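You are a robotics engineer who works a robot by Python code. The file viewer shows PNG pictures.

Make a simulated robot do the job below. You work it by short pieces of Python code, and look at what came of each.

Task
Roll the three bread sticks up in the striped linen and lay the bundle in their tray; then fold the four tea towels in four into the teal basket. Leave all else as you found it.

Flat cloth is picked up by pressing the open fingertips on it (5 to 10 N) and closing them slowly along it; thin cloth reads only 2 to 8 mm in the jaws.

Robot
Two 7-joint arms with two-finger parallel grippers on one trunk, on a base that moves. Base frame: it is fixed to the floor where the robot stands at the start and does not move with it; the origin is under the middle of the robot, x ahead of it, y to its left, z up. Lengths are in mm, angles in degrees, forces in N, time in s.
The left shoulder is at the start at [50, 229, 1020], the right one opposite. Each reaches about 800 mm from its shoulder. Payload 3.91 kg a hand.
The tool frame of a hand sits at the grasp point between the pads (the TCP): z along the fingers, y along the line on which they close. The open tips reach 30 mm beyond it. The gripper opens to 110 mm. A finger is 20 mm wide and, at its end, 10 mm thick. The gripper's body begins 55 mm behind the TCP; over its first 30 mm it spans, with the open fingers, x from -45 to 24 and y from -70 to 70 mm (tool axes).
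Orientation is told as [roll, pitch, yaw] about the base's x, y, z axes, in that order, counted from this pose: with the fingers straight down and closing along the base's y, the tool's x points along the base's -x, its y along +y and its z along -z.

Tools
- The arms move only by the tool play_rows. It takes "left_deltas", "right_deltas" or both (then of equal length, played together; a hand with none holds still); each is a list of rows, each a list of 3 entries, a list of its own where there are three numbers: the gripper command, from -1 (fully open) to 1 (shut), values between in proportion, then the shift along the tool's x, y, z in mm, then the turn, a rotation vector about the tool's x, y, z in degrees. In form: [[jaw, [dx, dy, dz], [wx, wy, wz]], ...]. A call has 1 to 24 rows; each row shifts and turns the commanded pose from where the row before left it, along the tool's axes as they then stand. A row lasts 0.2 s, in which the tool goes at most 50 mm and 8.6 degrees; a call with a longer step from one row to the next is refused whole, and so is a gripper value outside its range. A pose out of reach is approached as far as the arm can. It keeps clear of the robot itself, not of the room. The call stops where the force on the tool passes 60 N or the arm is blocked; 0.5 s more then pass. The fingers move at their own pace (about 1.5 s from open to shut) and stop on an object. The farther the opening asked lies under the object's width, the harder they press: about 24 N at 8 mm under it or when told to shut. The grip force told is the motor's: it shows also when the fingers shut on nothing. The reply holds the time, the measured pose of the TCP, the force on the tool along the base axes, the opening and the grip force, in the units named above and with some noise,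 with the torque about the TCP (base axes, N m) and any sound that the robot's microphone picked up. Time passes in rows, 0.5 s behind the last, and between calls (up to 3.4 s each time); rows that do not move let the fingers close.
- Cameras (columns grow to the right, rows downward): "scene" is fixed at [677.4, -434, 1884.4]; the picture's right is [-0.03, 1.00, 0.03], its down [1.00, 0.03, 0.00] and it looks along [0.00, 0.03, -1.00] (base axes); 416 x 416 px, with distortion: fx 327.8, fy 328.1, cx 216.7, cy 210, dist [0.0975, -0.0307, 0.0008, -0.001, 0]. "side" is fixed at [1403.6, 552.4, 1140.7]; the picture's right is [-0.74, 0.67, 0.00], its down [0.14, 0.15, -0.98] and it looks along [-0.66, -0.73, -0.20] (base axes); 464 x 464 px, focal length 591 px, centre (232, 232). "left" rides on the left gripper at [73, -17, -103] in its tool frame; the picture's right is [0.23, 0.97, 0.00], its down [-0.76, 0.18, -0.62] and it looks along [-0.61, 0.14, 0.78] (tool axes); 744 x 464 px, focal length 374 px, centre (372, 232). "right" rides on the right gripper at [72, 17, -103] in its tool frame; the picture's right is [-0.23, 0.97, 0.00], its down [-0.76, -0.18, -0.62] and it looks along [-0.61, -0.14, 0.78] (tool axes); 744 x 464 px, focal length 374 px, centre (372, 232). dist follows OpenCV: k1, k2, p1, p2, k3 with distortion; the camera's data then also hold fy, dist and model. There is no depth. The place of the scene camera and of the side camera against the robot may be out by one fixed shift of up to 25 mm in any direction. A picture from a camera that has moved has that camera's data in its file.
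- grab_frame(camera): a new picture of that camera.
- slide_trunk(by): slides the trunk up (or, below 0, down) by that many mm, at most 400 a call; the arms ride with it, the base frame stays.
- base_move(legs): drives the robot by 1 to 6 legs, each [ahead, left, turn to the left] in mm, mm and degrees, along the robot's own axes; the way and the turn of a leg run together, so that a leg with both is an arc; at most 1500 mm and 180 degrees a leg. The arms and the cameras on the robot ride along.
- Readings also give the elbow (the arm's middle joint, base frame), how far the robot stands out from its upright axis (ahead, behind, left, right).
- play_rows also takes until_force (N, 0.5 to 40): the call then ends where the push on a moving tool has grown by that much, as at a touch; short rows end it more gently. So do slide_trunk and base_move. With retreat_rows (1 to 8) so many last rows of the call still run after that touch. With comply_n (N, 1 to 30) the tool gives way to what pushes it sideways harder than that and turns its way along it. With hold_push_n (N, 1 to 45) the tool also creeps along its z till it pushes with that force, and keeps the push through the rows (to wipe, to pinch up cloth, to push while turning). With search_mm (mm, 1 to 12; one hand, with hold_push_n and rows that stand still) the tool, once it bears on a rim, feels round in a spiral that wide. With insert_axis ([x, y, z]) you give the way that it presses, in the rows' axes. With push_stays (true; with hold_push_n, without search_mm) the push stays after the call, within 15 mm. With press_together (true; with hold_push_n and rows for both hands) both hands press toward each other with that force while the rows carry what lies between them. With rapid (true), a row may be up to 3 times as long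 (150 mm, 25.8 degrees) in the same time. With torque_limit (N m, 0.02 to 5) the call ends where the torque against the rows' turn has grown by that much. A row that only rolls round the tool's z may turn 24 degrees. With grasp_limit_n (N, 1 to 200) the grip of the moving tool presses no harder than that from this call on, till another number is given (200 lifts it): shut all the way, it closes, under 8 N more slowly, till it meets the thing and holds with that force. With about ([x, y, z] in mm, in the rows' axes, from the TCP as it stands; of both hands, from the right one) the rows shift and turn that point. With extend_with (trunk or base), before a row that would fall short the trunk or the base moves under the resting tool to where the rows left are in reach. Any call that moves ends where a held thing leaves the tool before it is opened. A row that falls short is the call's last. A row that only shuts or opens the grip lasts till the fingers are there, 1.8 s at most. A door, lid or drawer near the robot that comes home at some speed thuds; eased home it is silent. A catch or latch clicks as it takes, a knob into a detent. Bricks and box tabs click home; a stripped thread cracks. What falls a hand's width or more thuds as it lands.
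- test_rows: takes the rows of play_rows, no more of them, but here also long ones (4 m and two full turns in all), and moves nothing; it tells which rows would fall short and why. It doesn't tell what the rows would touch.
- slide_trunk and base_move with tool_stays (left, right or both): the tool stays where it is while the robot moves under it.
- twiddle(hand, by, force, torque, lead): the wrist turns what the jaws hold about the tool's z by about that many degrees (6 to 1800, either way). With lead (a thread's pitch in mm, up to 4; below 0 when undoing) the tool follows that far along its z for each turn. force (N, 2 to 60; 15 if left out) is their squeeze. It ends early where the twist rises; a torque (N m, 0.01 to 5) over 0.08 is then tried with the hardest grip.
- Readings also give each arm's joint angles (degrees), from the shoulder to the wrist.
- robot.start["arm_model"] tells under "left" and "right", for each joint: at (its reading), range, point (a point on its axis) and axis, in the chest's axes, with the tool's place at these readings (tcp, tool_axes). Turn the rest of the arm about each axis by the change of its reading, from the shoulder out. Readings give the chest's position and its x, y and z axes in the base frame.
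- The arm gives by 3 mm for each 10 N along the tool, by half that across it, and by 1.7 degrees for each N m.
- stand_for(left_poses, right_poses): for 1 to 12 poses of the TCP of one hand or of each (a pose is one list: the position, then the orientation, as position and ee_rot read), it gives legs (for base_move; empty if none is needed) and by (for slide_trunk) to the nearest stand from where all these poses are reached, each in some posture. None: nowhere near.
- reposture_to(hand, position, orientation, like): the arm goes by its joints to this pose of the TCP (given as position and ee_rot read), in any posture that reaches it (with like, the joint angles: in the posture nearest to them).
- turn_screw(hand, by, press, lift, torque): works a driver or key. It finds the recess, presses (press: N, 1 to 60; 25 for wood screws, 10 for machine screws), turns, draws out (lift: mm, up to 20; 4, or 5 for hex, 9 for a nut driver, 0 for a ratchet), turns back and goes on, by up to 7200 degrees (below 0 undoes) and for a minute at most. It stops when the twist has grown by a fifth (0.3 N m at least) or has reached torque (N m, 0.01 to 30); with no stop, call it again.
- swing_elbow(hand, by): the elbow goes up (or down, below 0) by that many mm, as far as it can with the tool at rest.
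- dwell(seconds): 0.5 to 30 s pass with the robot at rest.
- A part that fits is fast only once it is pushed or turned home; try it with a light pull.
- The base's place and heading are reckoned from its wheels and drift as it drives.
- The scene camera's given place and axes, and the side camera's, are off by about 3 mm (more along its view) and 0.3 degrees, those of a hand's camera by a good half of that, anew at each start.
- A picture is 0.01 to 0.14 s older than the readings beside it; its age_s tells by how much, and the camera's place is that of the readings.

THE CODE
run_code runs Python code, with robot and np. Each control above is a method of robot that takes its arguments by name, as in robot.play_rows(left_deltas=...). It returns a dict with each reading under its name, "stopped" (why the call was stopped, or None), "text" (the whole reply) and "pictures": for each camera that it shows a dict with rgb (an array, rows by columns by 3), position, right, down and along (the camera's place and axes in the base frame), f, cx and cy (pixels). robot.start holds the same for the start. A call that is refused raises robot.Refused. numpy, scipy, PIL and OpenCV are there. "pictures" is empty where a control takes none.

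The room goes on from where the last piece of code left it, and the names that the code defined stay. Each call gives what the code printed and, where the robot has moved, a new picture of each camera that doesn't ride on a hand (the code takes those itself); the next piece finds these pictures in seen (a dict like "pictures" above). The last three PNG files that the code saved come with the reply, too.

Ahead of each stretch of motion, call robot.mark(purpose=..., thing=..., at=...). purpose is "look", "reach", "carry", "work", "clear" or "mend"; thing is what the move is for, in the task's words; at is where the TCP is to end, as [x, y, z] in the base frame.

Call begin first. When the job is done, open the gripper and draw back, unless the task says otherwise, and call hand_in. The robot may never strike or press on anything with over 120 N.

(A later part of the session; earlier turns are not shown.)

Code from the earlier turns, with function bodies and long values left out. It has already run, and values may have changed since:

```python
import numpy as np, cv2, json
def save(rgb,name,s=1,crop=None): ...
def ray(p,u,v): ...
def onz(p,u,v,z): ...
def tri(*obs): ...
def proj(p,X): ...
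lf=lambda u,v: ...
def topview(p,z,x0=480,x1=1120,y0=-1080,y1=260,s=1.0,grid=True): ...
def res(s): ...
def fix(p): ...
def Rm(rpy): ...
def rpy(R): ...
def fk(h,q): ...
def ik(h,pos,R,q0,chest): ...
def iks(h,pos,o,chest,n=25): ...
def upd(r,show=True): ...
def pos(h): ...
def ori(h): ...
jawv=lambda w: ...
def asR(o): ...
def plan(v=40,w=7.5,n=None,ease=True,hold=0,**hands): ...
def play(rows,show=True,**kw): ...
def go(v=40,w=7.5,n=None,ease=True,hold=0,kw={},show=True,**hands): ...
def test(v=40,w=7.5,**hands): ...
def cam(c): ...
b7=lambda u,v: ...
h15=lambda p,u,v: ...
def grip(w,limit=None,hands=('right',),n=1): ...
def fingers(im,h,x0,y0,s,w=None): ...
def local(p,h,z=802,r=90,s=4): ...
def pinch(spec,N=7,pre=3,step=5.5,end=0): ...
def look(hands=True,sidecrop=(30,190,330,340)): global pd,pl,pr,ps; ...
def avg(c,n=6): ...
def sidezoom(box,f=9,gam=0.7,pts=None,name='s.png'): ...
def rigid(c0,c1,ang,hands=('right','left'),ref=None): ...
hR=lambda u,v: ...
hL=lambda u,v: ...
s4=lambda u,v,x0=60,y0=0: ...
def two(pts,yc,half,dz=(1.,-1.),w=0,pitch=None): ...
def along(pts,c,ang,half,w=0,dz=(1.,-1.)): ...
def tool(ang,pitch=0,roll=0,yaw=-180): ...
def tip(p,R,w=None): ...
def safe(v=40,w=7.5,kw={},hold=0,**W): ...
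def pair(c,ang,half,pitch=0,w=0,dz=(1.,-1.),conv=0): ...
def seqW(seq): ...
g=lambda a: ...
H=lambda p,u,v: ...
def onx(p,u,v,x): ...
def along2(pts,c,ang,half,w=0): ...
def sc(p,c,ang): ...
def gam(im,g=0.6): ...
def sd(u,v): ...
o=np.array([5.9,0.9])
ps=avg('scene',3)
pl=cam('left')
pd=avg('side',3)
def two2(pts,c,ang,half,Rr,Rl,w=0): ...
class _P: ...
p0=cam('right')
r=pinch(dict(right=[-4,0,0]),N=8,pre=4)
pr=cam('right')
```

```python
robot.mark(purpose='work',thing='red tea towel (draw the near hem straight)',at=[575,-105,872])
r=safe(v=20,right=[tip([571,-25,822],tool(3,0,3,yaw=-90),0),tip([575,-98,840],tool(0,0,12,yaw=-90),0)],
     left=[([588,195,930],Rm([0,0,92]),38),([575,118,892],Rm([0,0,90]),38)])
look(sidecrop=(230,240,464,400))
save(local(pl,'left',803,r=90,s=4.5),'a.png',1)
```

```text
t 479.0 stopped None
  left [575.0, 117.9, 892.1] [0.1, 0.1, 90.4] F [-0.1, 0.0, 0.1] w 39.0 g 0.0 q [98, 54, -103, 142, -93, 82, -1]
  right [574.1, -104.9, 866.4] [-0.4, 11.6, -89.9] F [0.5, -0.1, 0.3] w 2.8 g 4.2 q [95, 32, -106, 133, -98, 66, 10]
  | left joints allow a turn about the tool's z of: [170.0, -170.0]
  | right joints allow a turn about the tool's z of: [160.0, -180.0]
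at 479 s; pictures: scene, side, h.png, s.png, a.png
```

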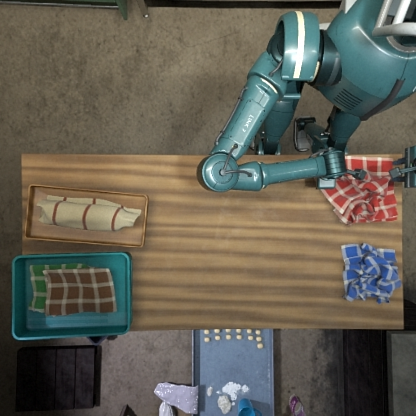

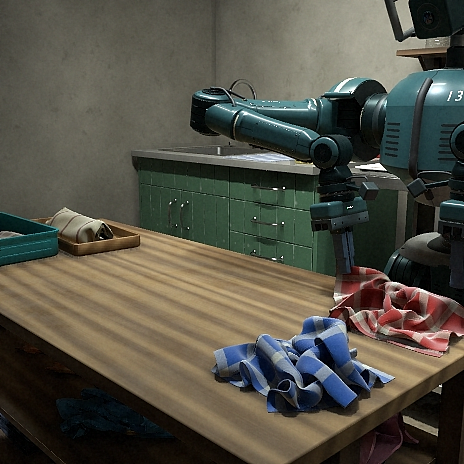

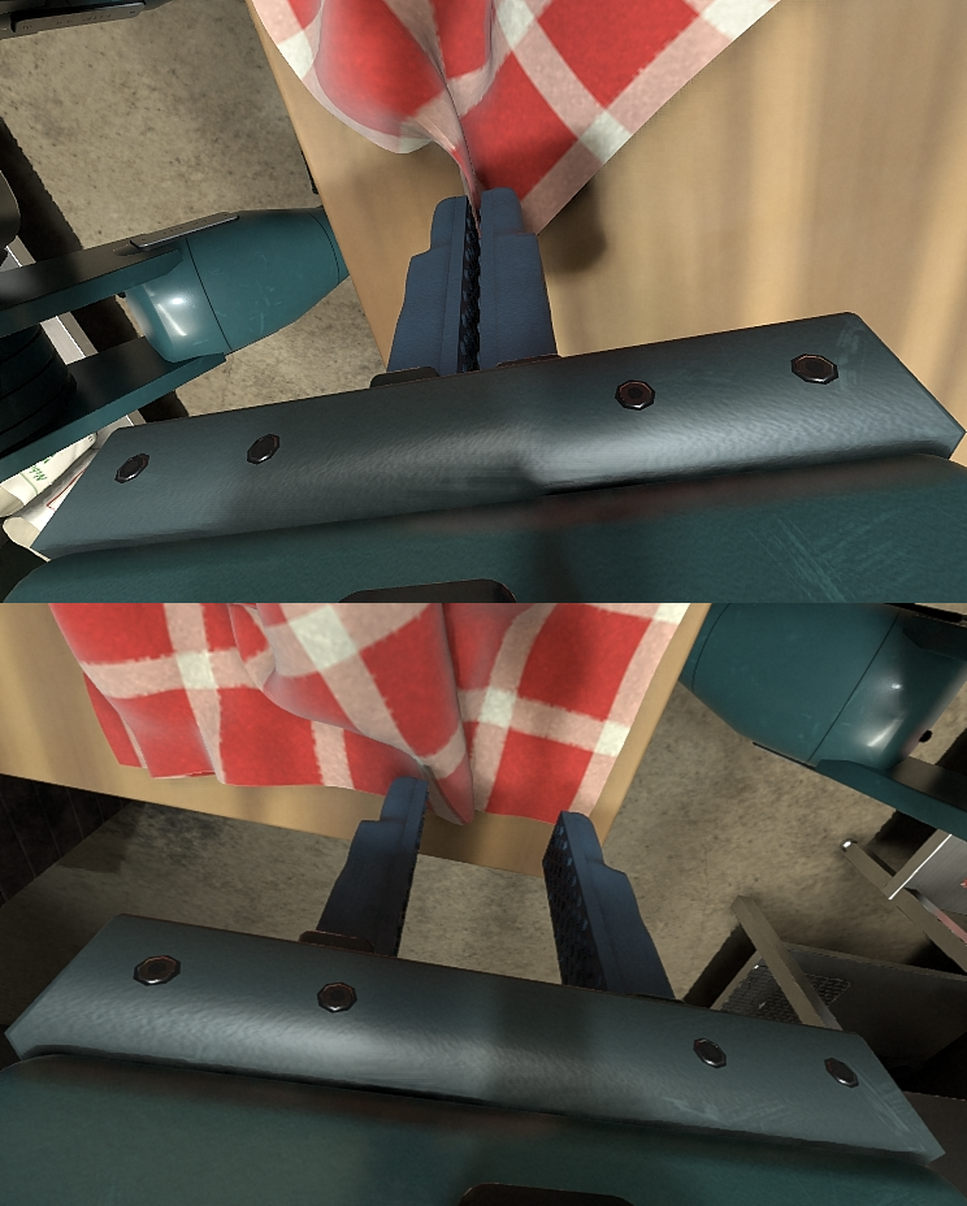

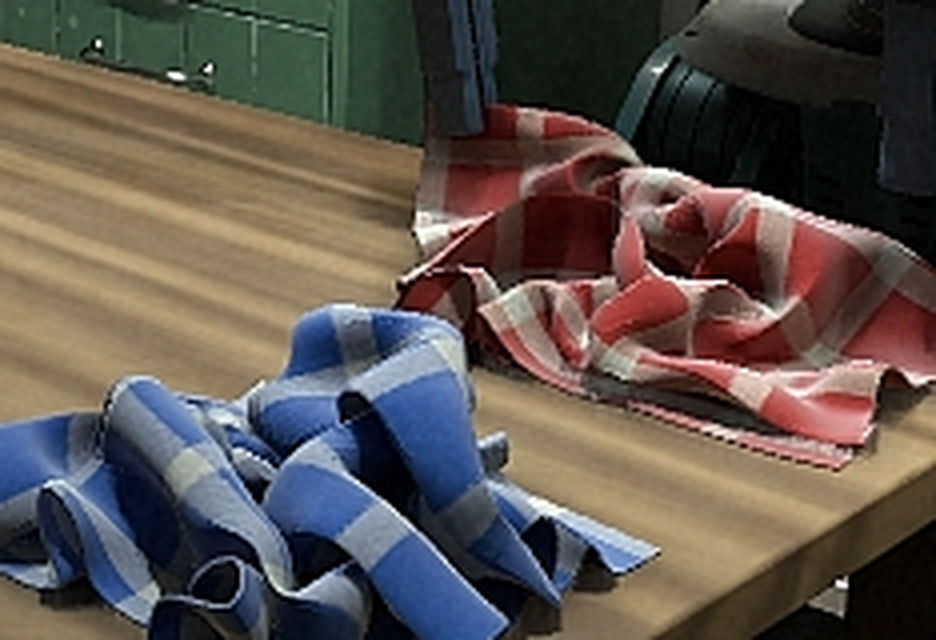

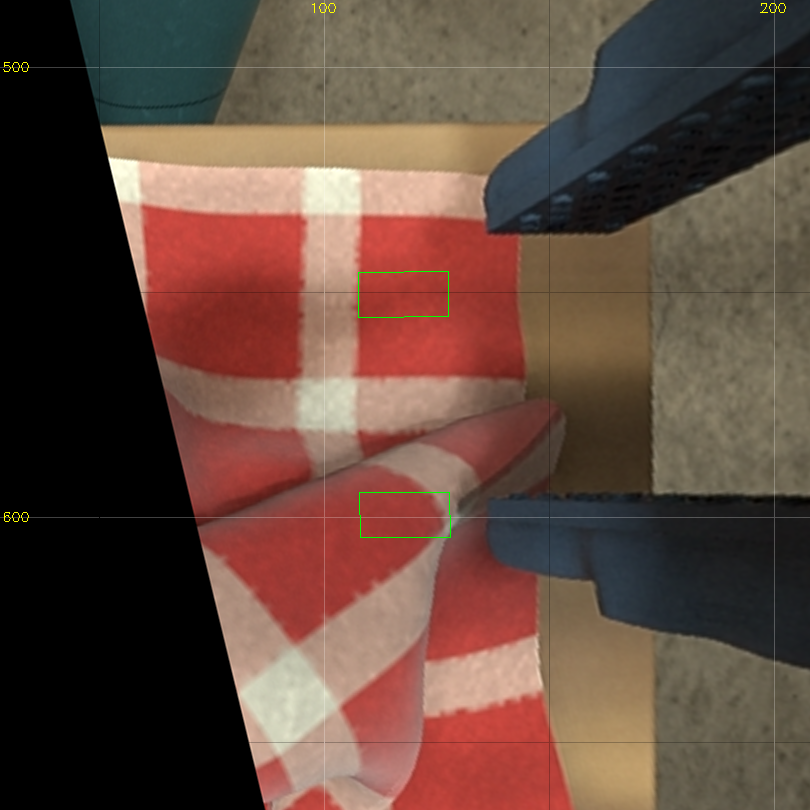

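```python
robot.mark(purpose='reach',thing='red tea towel, near left corner',at=[547,122,831])
r=safe(v=18,left=[([549,122,860],Rm([0,0,90]),37),([547.5,122,833.5],Rm([0,0,90]),37)])
p0=cam('left')
if r and not r['stopped']: r=pinch(dict(left=[0,0,0]),N=8,pre=4)
pl=cam('left');save(np.vstack([p0['rgb'][:300],pl['rgb'][:300]]),'h.png',1.3)
```

```text
NOT MOVED 6 rows: left hand would fall short: row 2, 3 (row 2: joint 4 at its end (1 is at the shoulder); short by 6.0 mm and 0.0 degrees; the last pose is in reach with the trunk moved by 50.0 mm; with extend_with the robot looks for a place from which the rows are in reach)
at 479 s; pictures: scene, side, h.png
```

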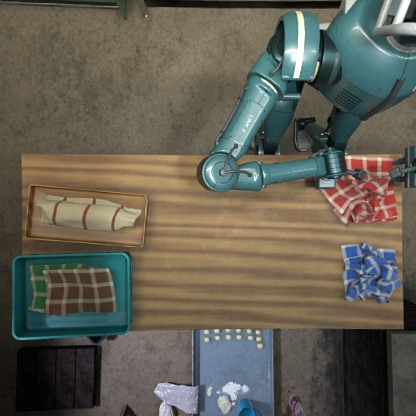

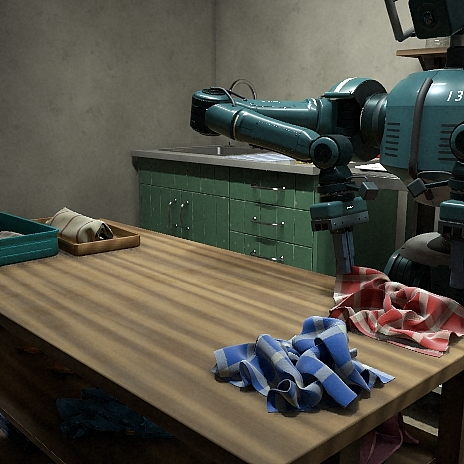

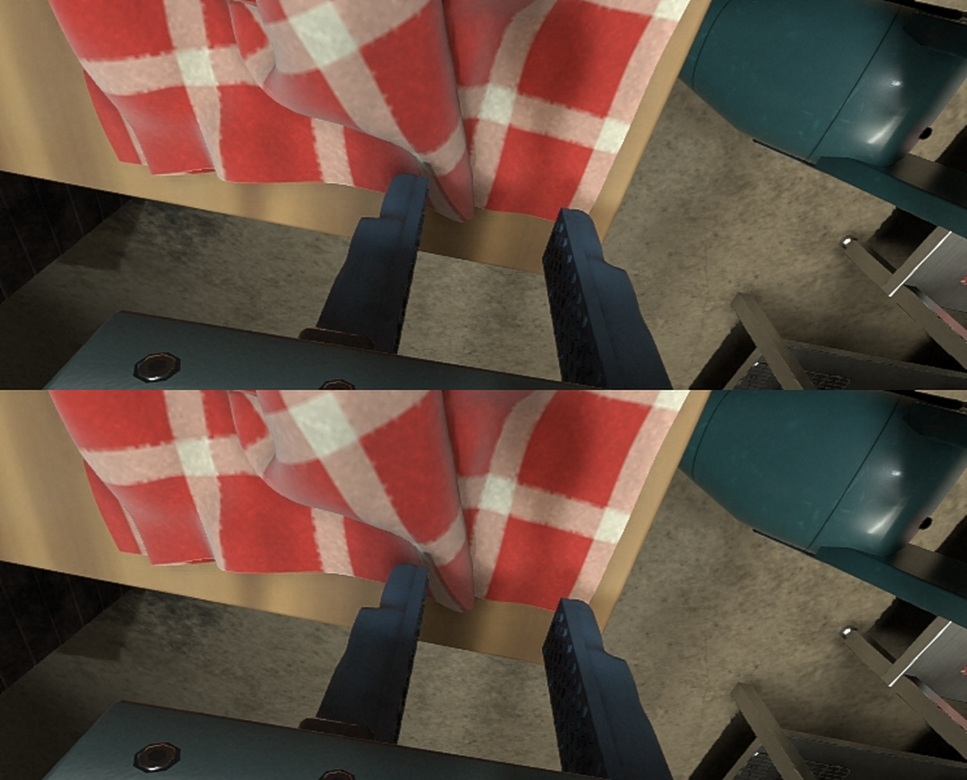

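```python
robot.mark(purpose='reach',thing='red tea towel, near left corner (step back for it)',at=[547,122,831])
r=robot.base_move(legs=[[-52,-55,1.4]],tool_stays='both');upd(r);print([l for l in r['text'].split('\n') if 'heading' in l])
pl=cam('left');save(local(pl,'left',803,r=90,s=4.5),'a.png',1)
```

```text
t 481.3 stopped None
  left [577.6, 119.4, 892.1] [0.0, -0.3, 90.1] F [-0.3, -0.1, 0.0] w 39.0 g 0.0 q [98, 62, -104, 132, -92, 83, -20]
  right [576.4, -102.3, 865.9] [-0.2, 11.5, -89.9] F [0.4, -0.2, 0.0] w 2.8 g 3.8 q [94, 23, -104, 118, -94, 66, 5]
['robot x, y, heading: [240.0, -96.7, 0.1]']
at 481 s; pictures: scene, side, a.png
```

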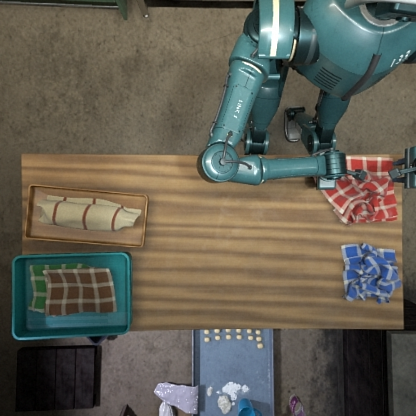

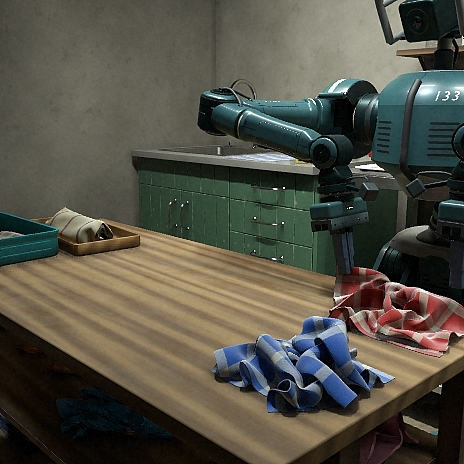

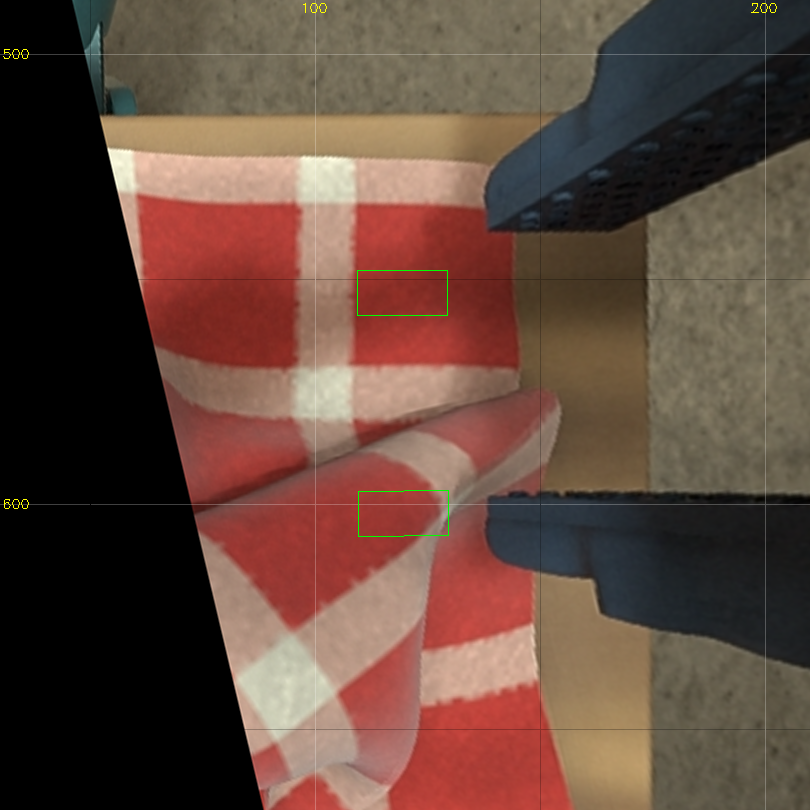

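```python
robot.mark(purpose='reach',thing='red tea towel, near left corner',at=[548,123,831])
r=safe(v=18,left=[([549,123,860],Rm([0,0,90]),37),([548,123,833.5],Rm([0,0,90]),37)])
p0=cam('left')
if r and not r['stopped']: r=pinch(dict(left=[0,0,0]),N=8,pre=4)
pl=cam('left');save(np.vstack([p0['rgb'][:300],pl['rgb'][:300]]),'h.png',1.3)
```

```text
t 482.8 stopped None
  left [548.0, 123.1, 833.4] [0.0, 0.1, 90.1] F [-0.2, 0.1, 0.2] w 36.0 g 0.1 q [90, 64, -109, 136, -104, 77, -16]
  right [576.2, -102.6, 865.9] [-0.2, 11.5, -90.0] F [0.3, -0.2, 0.0] w 2.8 g 4.7 q [94, 23, -104, 118, -94, 66, 6]
  | left joints allow a turn about the tool's z of: [150.0, -190.0]
t 490.7 stopped None
  left [548.1, 122.1, 830.3] [-0.2, -0.1, 90.0] F [0.2, 0.5, 8.2] w 2.9 g 10.4 q [89, 63, -109, 135, -105, 77, -16]
  right [576.0, -102.7, 866.0] [-0.2, 11.5, -89.9] F [0.4, -0.1, 0.1] w 2.8 g 3.9 q [94, 23, -104, 118, -94, 66, 6]
  | left joints allow a turn about the tool's z of: [160.0, -190.0]
at 491 s; pictures: scene, side, h.png
```

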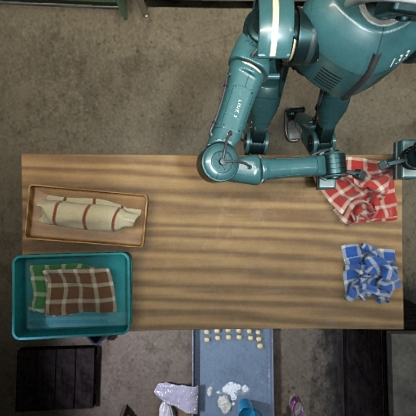

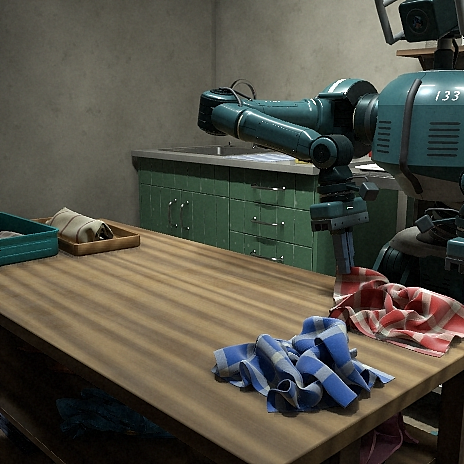

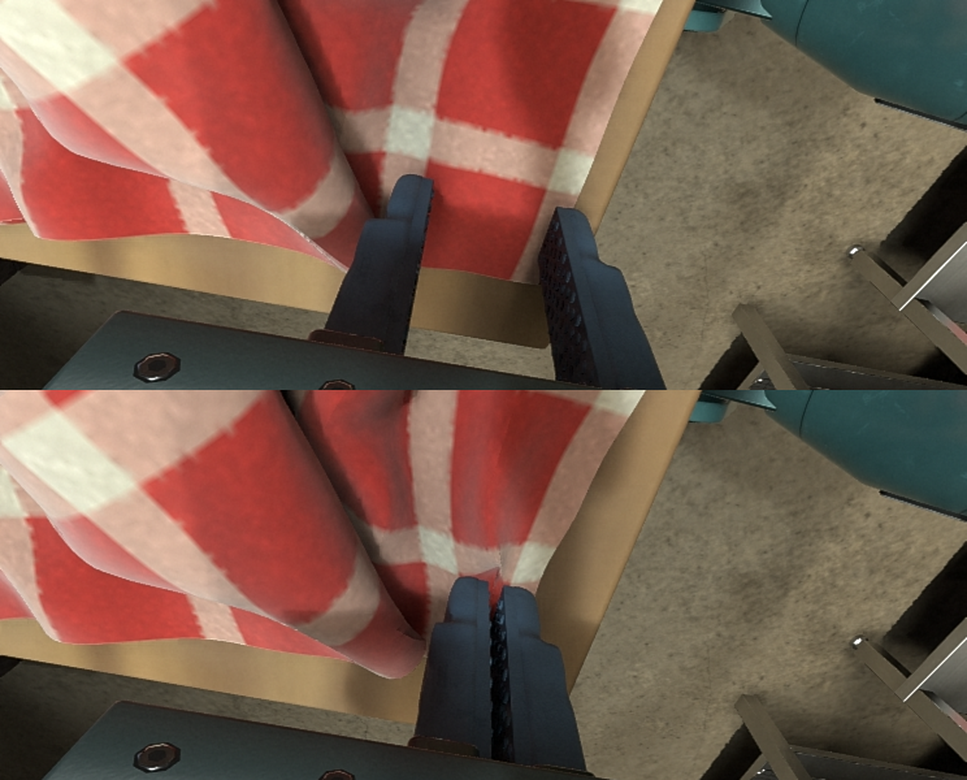

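```python
robot.mark(purpose='work',thing='red tea towel (lift and spread by two corners)',at=[590,-294,1235])
yc=-175
A=two([(572,905)],5,113);B=two([(590,1040)],-45,116);C=two([(592,1155)],-125,118);D=two([(590,1205)],yc,119)
W={h:A[h]+B[h]+C[h]+D[h] for h in A}
r=safe(v=26,**W)
look(hands=False,sidecrop=None)
save(gam(pd['rgb'],0.8),'s.png',3,(180,20,460,350))
```

```text
t 495.2 stopped None
  left [590.8, -55.4, 1231.3] [0.4, 0.3, 89.8] F [0.0, 0.0, -0.2] w 2.8 g 10.4 q [138, 20, -92, 86, -44, 106, -18]
  right [589.5, -293.8, 1236.0] [0.0, -0.2, -89.9] F [0.3, 0.1, -0.5] w 2.8 g 4.5 q [144, 41, -99, 95, -46, 112, -31]
  | left joints allow a turn about the tool's z of: [160.0, -220.0]
  | right joints allow a turn about the tool's z of: [220.0, -140.0]
at 495 s; pictures: scene, side, s.png
```

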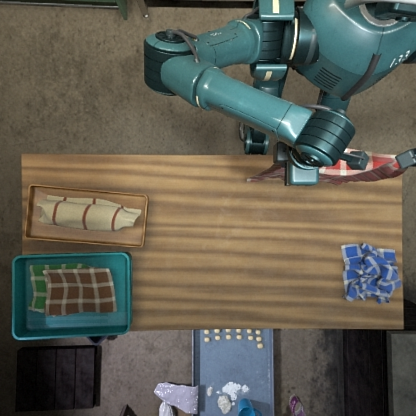

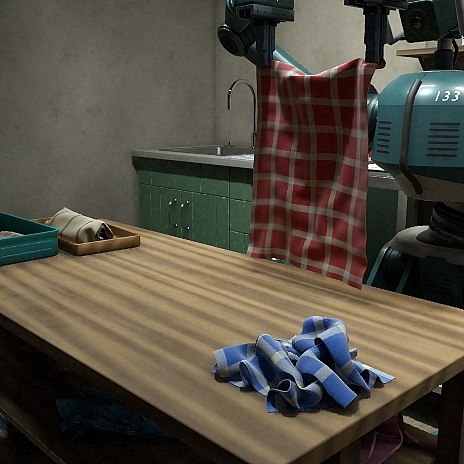

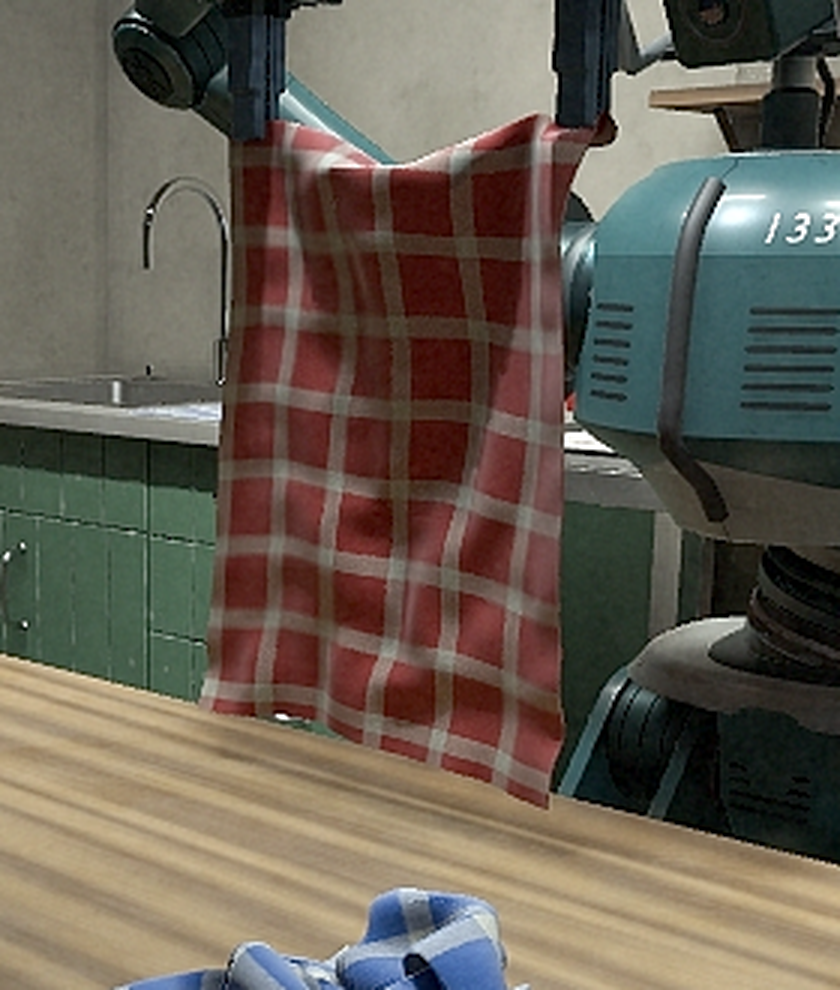

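```python
pd=avg('side',3)
save(gam(pd['rgb'],0.8),'s.png',3,(180,20,460,350))
for h in('right','left'):
    X=pos(h)+ori(h)[:,2]*30;print(h,((proj(pd,X[None])[0]-[180,20])*3).round(0))
for nm,uv in [('R low',(201,709)),('L low',(548,808)),('mid low',(375,750)),('R b1',(232,155)),('L b1',(575,160)),('R b5',(220,470)),('L b5',(560,528))]:
    print(nm,onx(pd,180+uv[0]/3-1.5,20+uv[1]/3-o[1],590).round(0))
```

```text
right [225. 140.]
left [529. 126.]
R low [ 590. -318.  826.]
L low [590. -26. 822.]
mid low [ 590. -158.  830.]
R b1 [ 590. -291. 1198.]
L b1 [ 590.  -28. 1184.]
R b5 [ 590. -300.  995.]
L b5 [590. -27. 985.]
at 497 s; pictures: s.png
```

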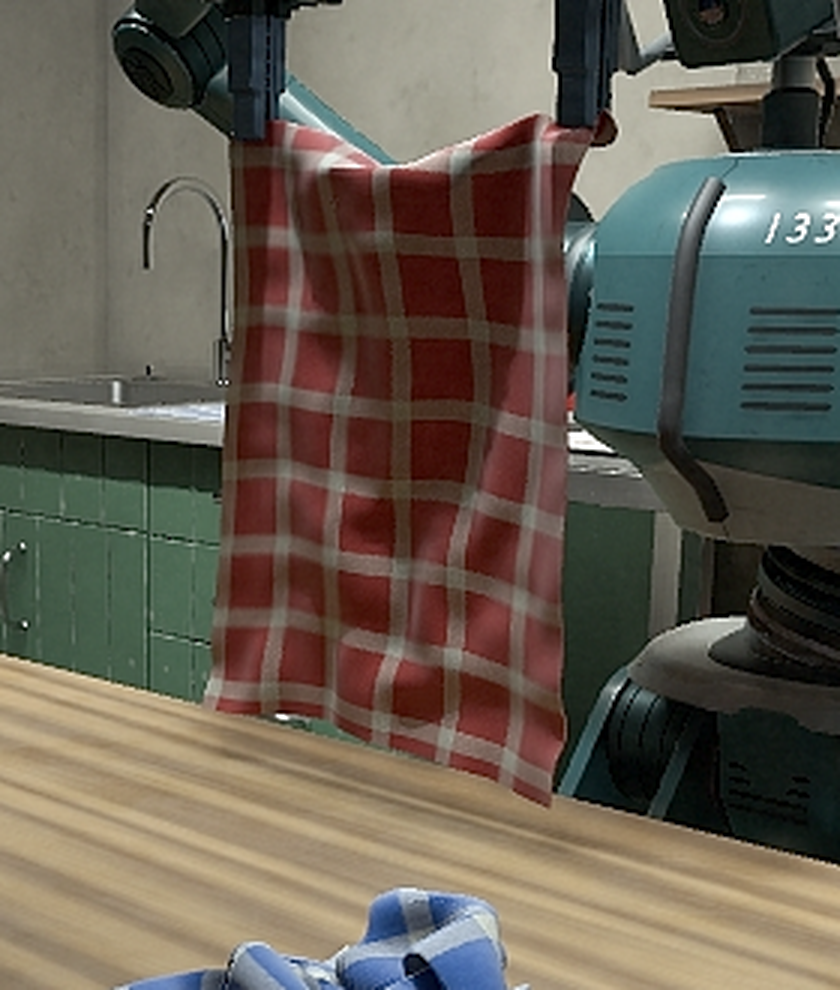

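```python
Rr_=tool(0,0,0,yaw=-90);Rl_=tool(0,0,0,yaw=90)
robot.mark(purpose='work',thing='red tea towel (lay its lower half flat)',at=[787,-297,1012])
r=safe(v=19,**two2([(570,400,0,1),(578,386,0,1),(610,372,0,1),(660,334,0,1),(787,181,0,1)],[0,yc,0],0,122,Rr_,Rl_))
look(sidecrop=(130,120,430,340))
save(topview(ps,802,480,1000,-400,160,1.7),'b.png',1)
```

```text
t 501.9 stopped None
  left [788.7, -50.8, 1012.3] [-0.4, -0.4, 90.5] F [-0.1, -0.1, 0.2] w 2.8 g 10.0 q [110, 11, -105, 65, -68, 88, -39]
  right [787.5, -296.9, 1013.7] [-0.1, 0.5, -89.9] F [0.3, 0.2, -0.3] w 2.8 g 4.9 q [113, 32, -110, 75, -69, 88, -50]
  | left joints allow a turn about the tool's z of: [130.0, -220.0]
  | right joints allow a turn about the tool's z of: [230.0, -120.0]
at 502 s; pictures: scene, side, h.png, s.png, b.png
```

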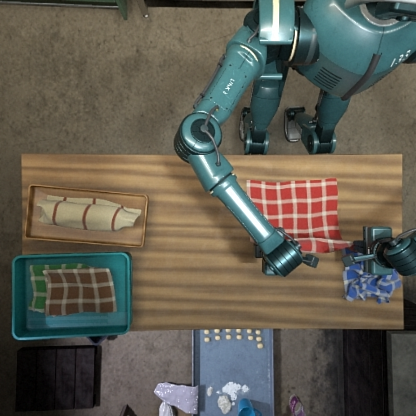

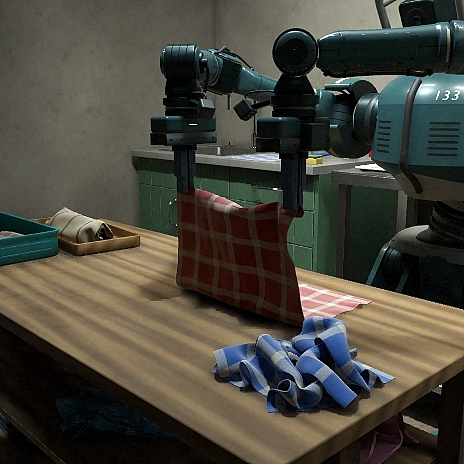

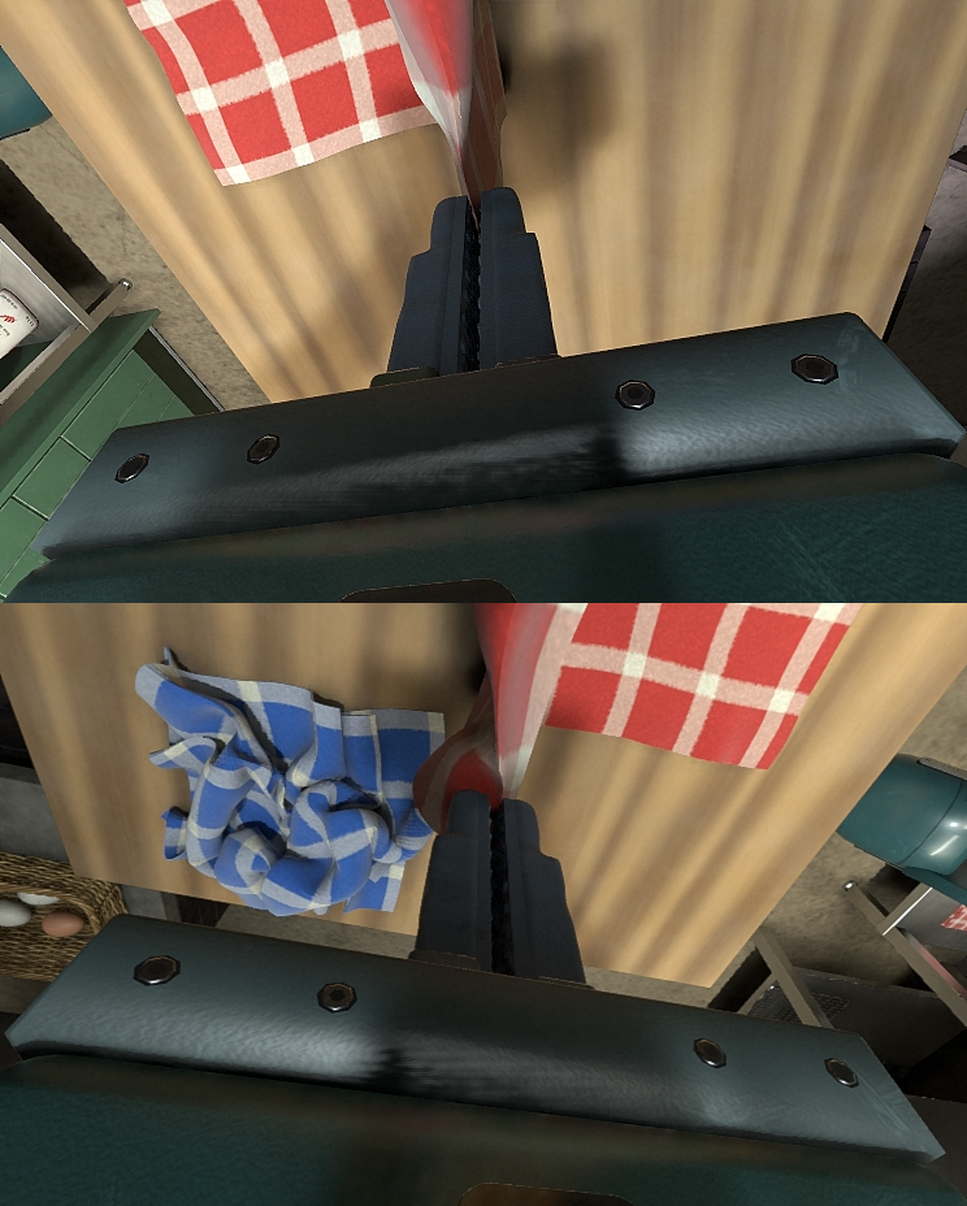

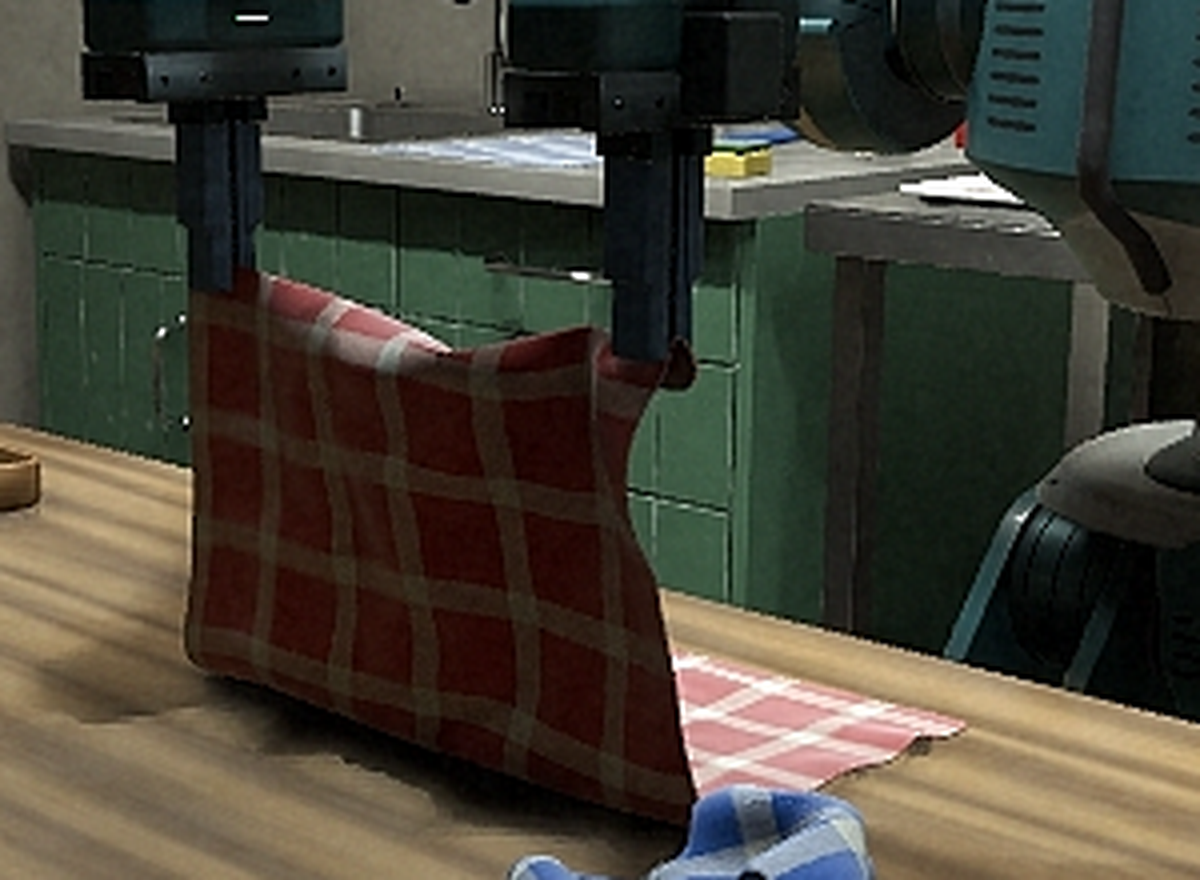

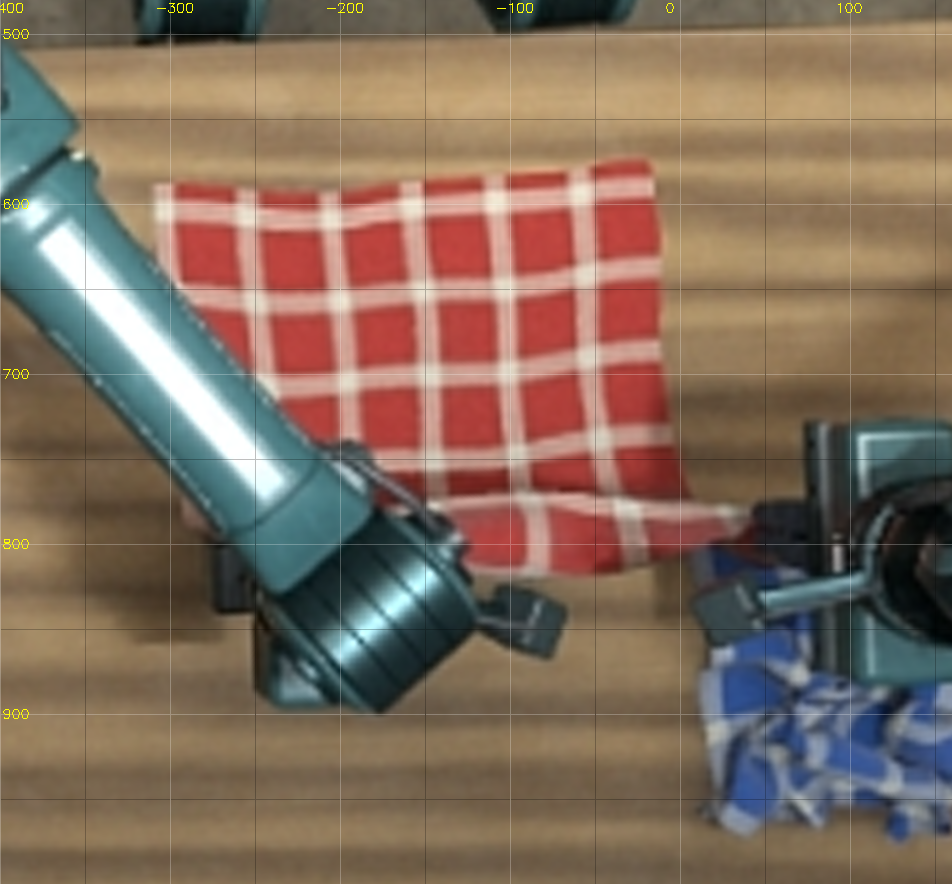

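```python
cr=onz(*hR(222,186),802);cl=onz(*hL(767,769),802)
er=onz(*hR(437,123),802);el=onz(*hL(548,725),802)
print(cr.round(1),cl.round(1),er.round(1),el.round(1))
hm=(cr+cl)/2;ah=np.degrees(np.arctan2(-(cl-cr)[0],(cl-cr)[1]));print(hm,ah,np.linalg.norm(cl-cr))
print([np.degrees(np.arctan2((e-c)[1],(e-c)[0])) for e,c in((er,cr),(el,cl))])
for h in('right','left'): print(h,sc(pos(h),hm,ah))
```

```text
[ 593.6 -325.6  802. ] [591.5 -36.8 802. ] [ 751.9 -317.4  802. ] [743.9 -29.4 802. ]
[ 592.57431074 -181.21631973  802.        ] 0.4237120828048961 288.8017758964341
[np.float64(2.9544935251840525), np.float64(2.7744465584074236)]
right [ 194.1 -117.1]
left [197.1 129. ]
at 502 s; pictures: none, as the robot has not moved
```

```python
robot.mark(purpose='work',thing='red tea towel (first fold, hem to hem)',at=[632,-305,837])
ar=2.2
r=safe(v=20,**two2([(197,172,0,1),(160,138,0,1),(110,88,0,1),(72,48,0,1)],hm,ar,124.5,Rr_,Rl_))
look(sidecrop=(130,160,430,340))
save(topview(ps,805,540,840,-350,30,2.8),'b.png',1)
```

```text
t 505.0 stopped None
  left [658.4, -53.9, 880.6] [0.2, 0.1, 91.8] F [0.0, -0.2, 0.1] w 2.8 g 10.8 q [106, 20, -115, 103, -78, 68, -11]
  right [669.3, -303.0, 881.4] [0.0, -0.2, -88.1] F [0.2, 0.2, -0.4] w 2.8 g 3.7 q [108, 46, -118, 110, -83, 72, -31]
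  | left joints allow a turn about the tool's z of: [160.0, -200.0]
  | right joints allow a turn about the tool's z of: [210.0, -140.0]
at 505 s; pictures: scene, side, h.png, s.png, b.png
```

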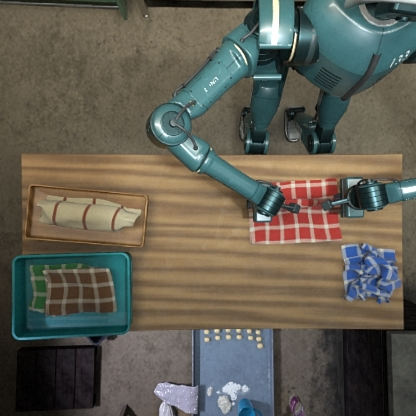

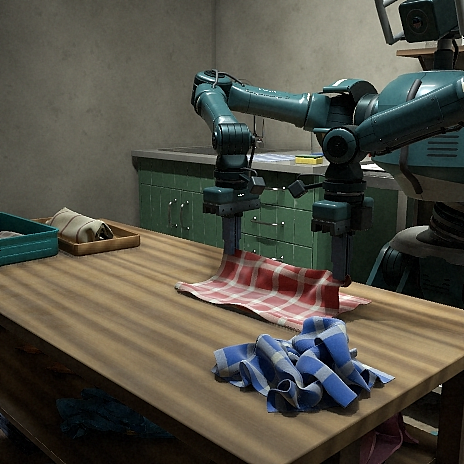

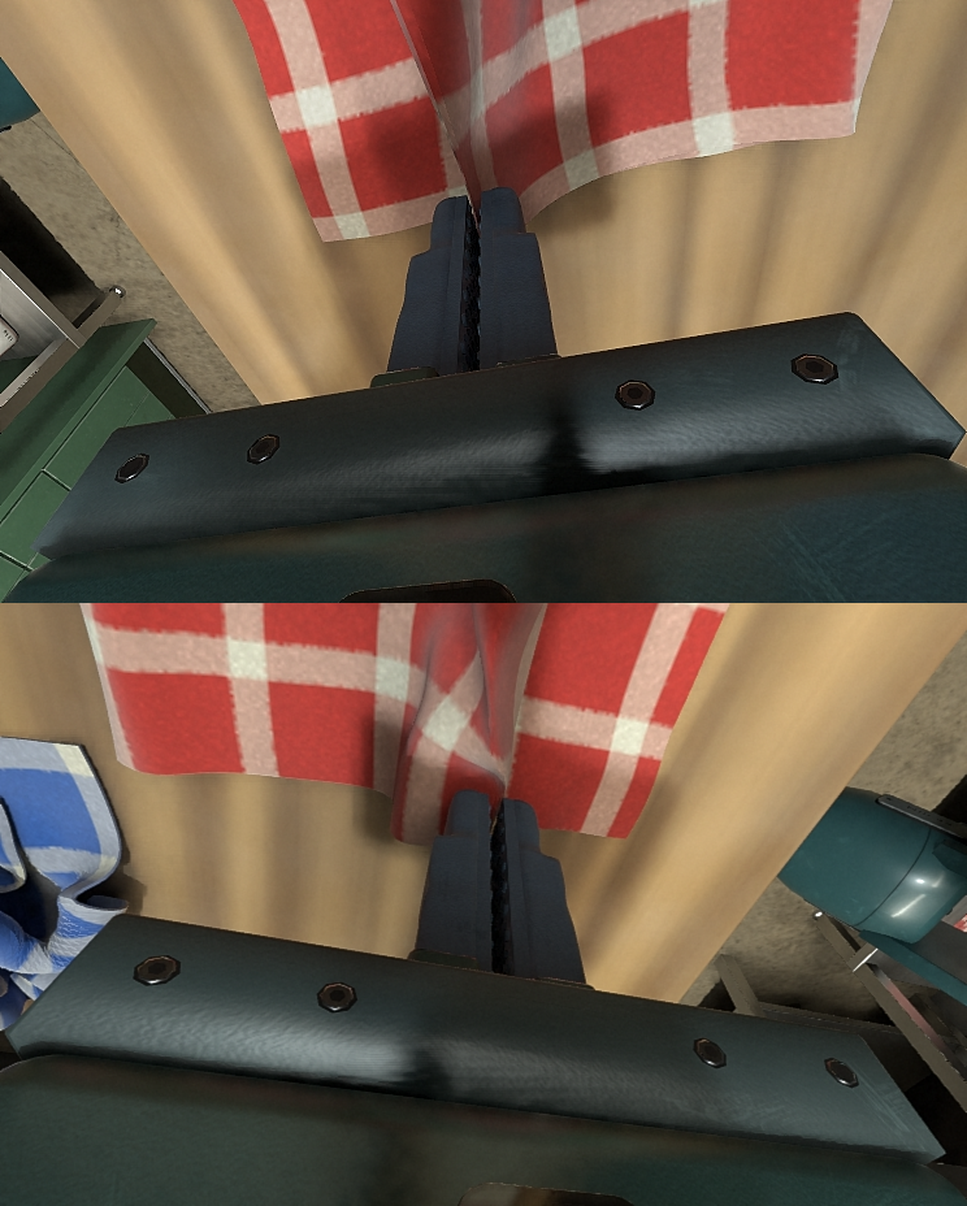

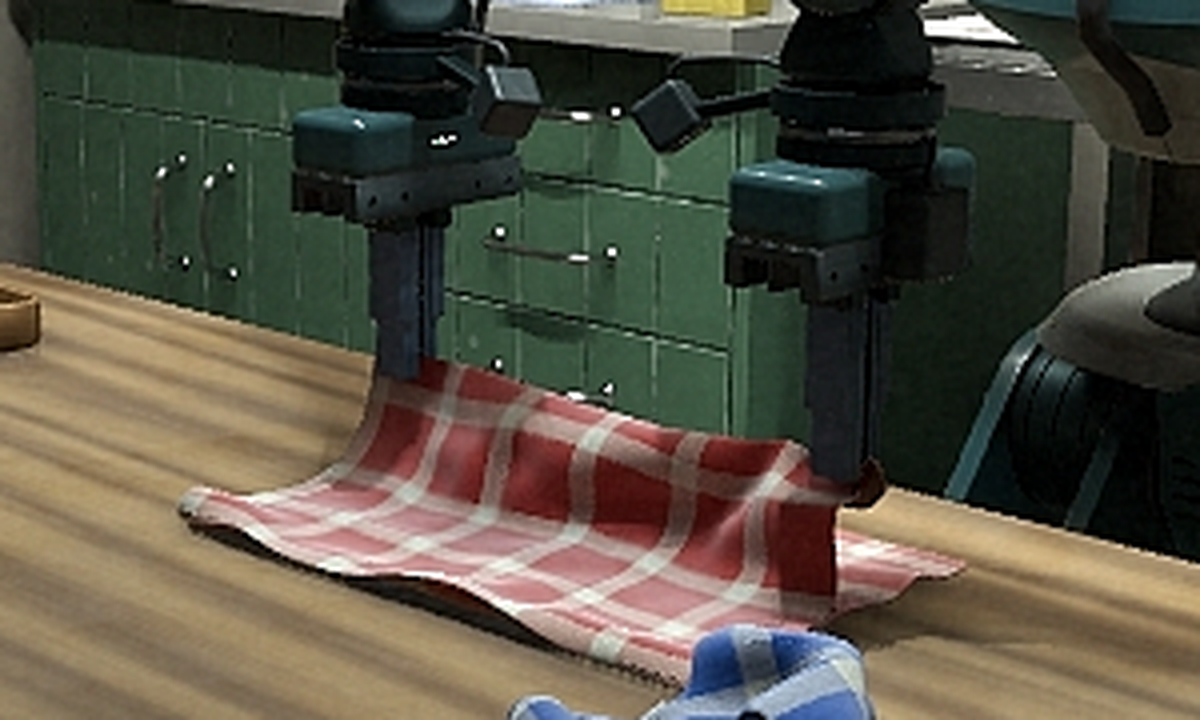

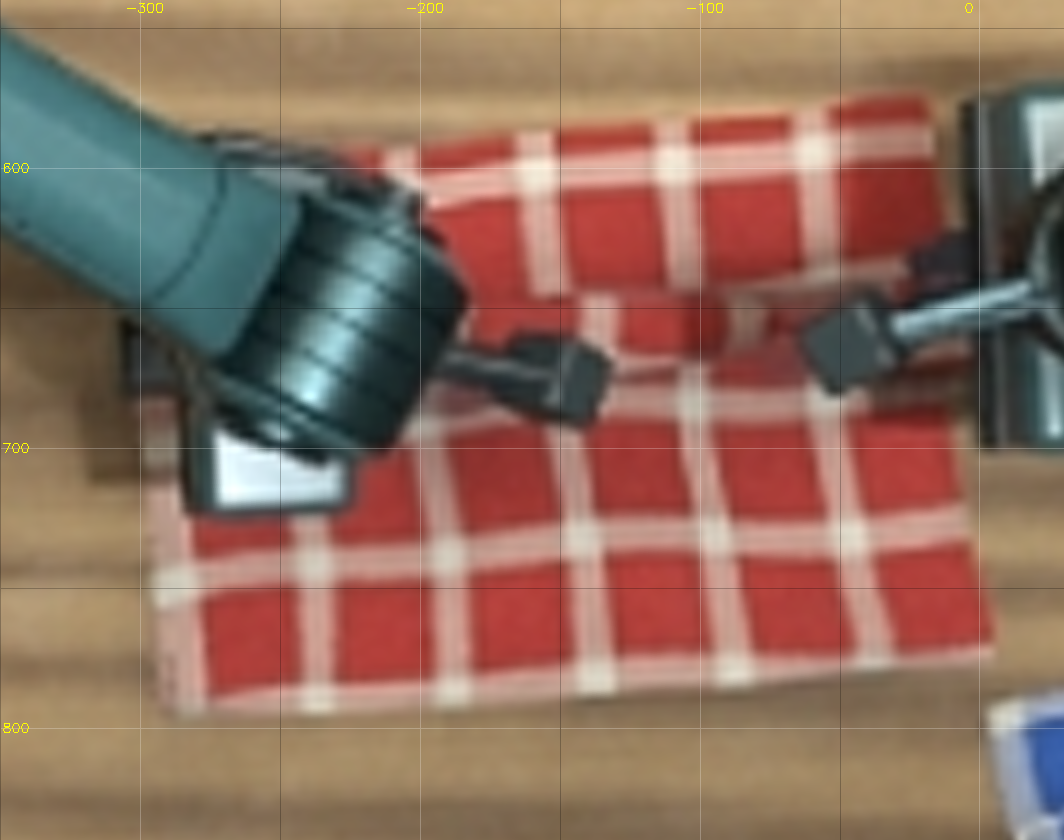

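```python
r=safe(v=12,**two2([(48,24,0,1),(34,6.5,0,1.3)],hm,ar,124.5,Rr_,Rl_))
robot.mark(purpose='clear',thing='red tea towel (let go of the first fold)',at=[612,-305,880])
r=go(v=8,n=9,ease=False,**two2([(30,6.5,0,1.3,14),(21,7.5,0,1.3,30),(14,21,0,1,38),(16,50,0,0,48)],hm,ar,124.5,Rr_,Rl_))
look(sidecrop=(130,200,430,340))
```

```text
t 506.9 stopped None
  left [622.3, -55.5, 836.5] [0.2, 0.1, 92.3] F [0.0, -0.1, 0.3] w 2.8 g 10.0 q [103, 19, -118, 109, -86, 63, -2]
  right [631.8, -304.0, 839.5] [0.0, -0.1, -87.7] F [0.2, 0.3, 0.6] w 3.0 g 4.2 q [105, 48, -123, 118, -91, 67, -25]
  | left joints allow a turn about the tool's z of: [170.0, -190.0]
  | right joints allow a turn about the tool's z of: [190.0, -140.0]
t 509.2 stopped None
  left [602.5, -56.6, 881.9] [-0.4, 0.3, 92.3] F [0.1, 0.1, -0.1] w 48.3 g 0.1 q [109, 21, -115, 115, -82, 66, 1]
  right [612.7, -306.0, 882.4] [0.1, -0.2, -87.7] F [0.3, -0.1, -0.2] w 47.6 g 0.0 q [111, 51, -121, 124, -87, 71, -24]
  | left joints allow a turn about the tool's z of: [170.0, -190.0]
  | right joints allow a turn about the tool's z of: [200.0, -140.0]
at 509 s; pictures: scene, side, h.png, s.png
```

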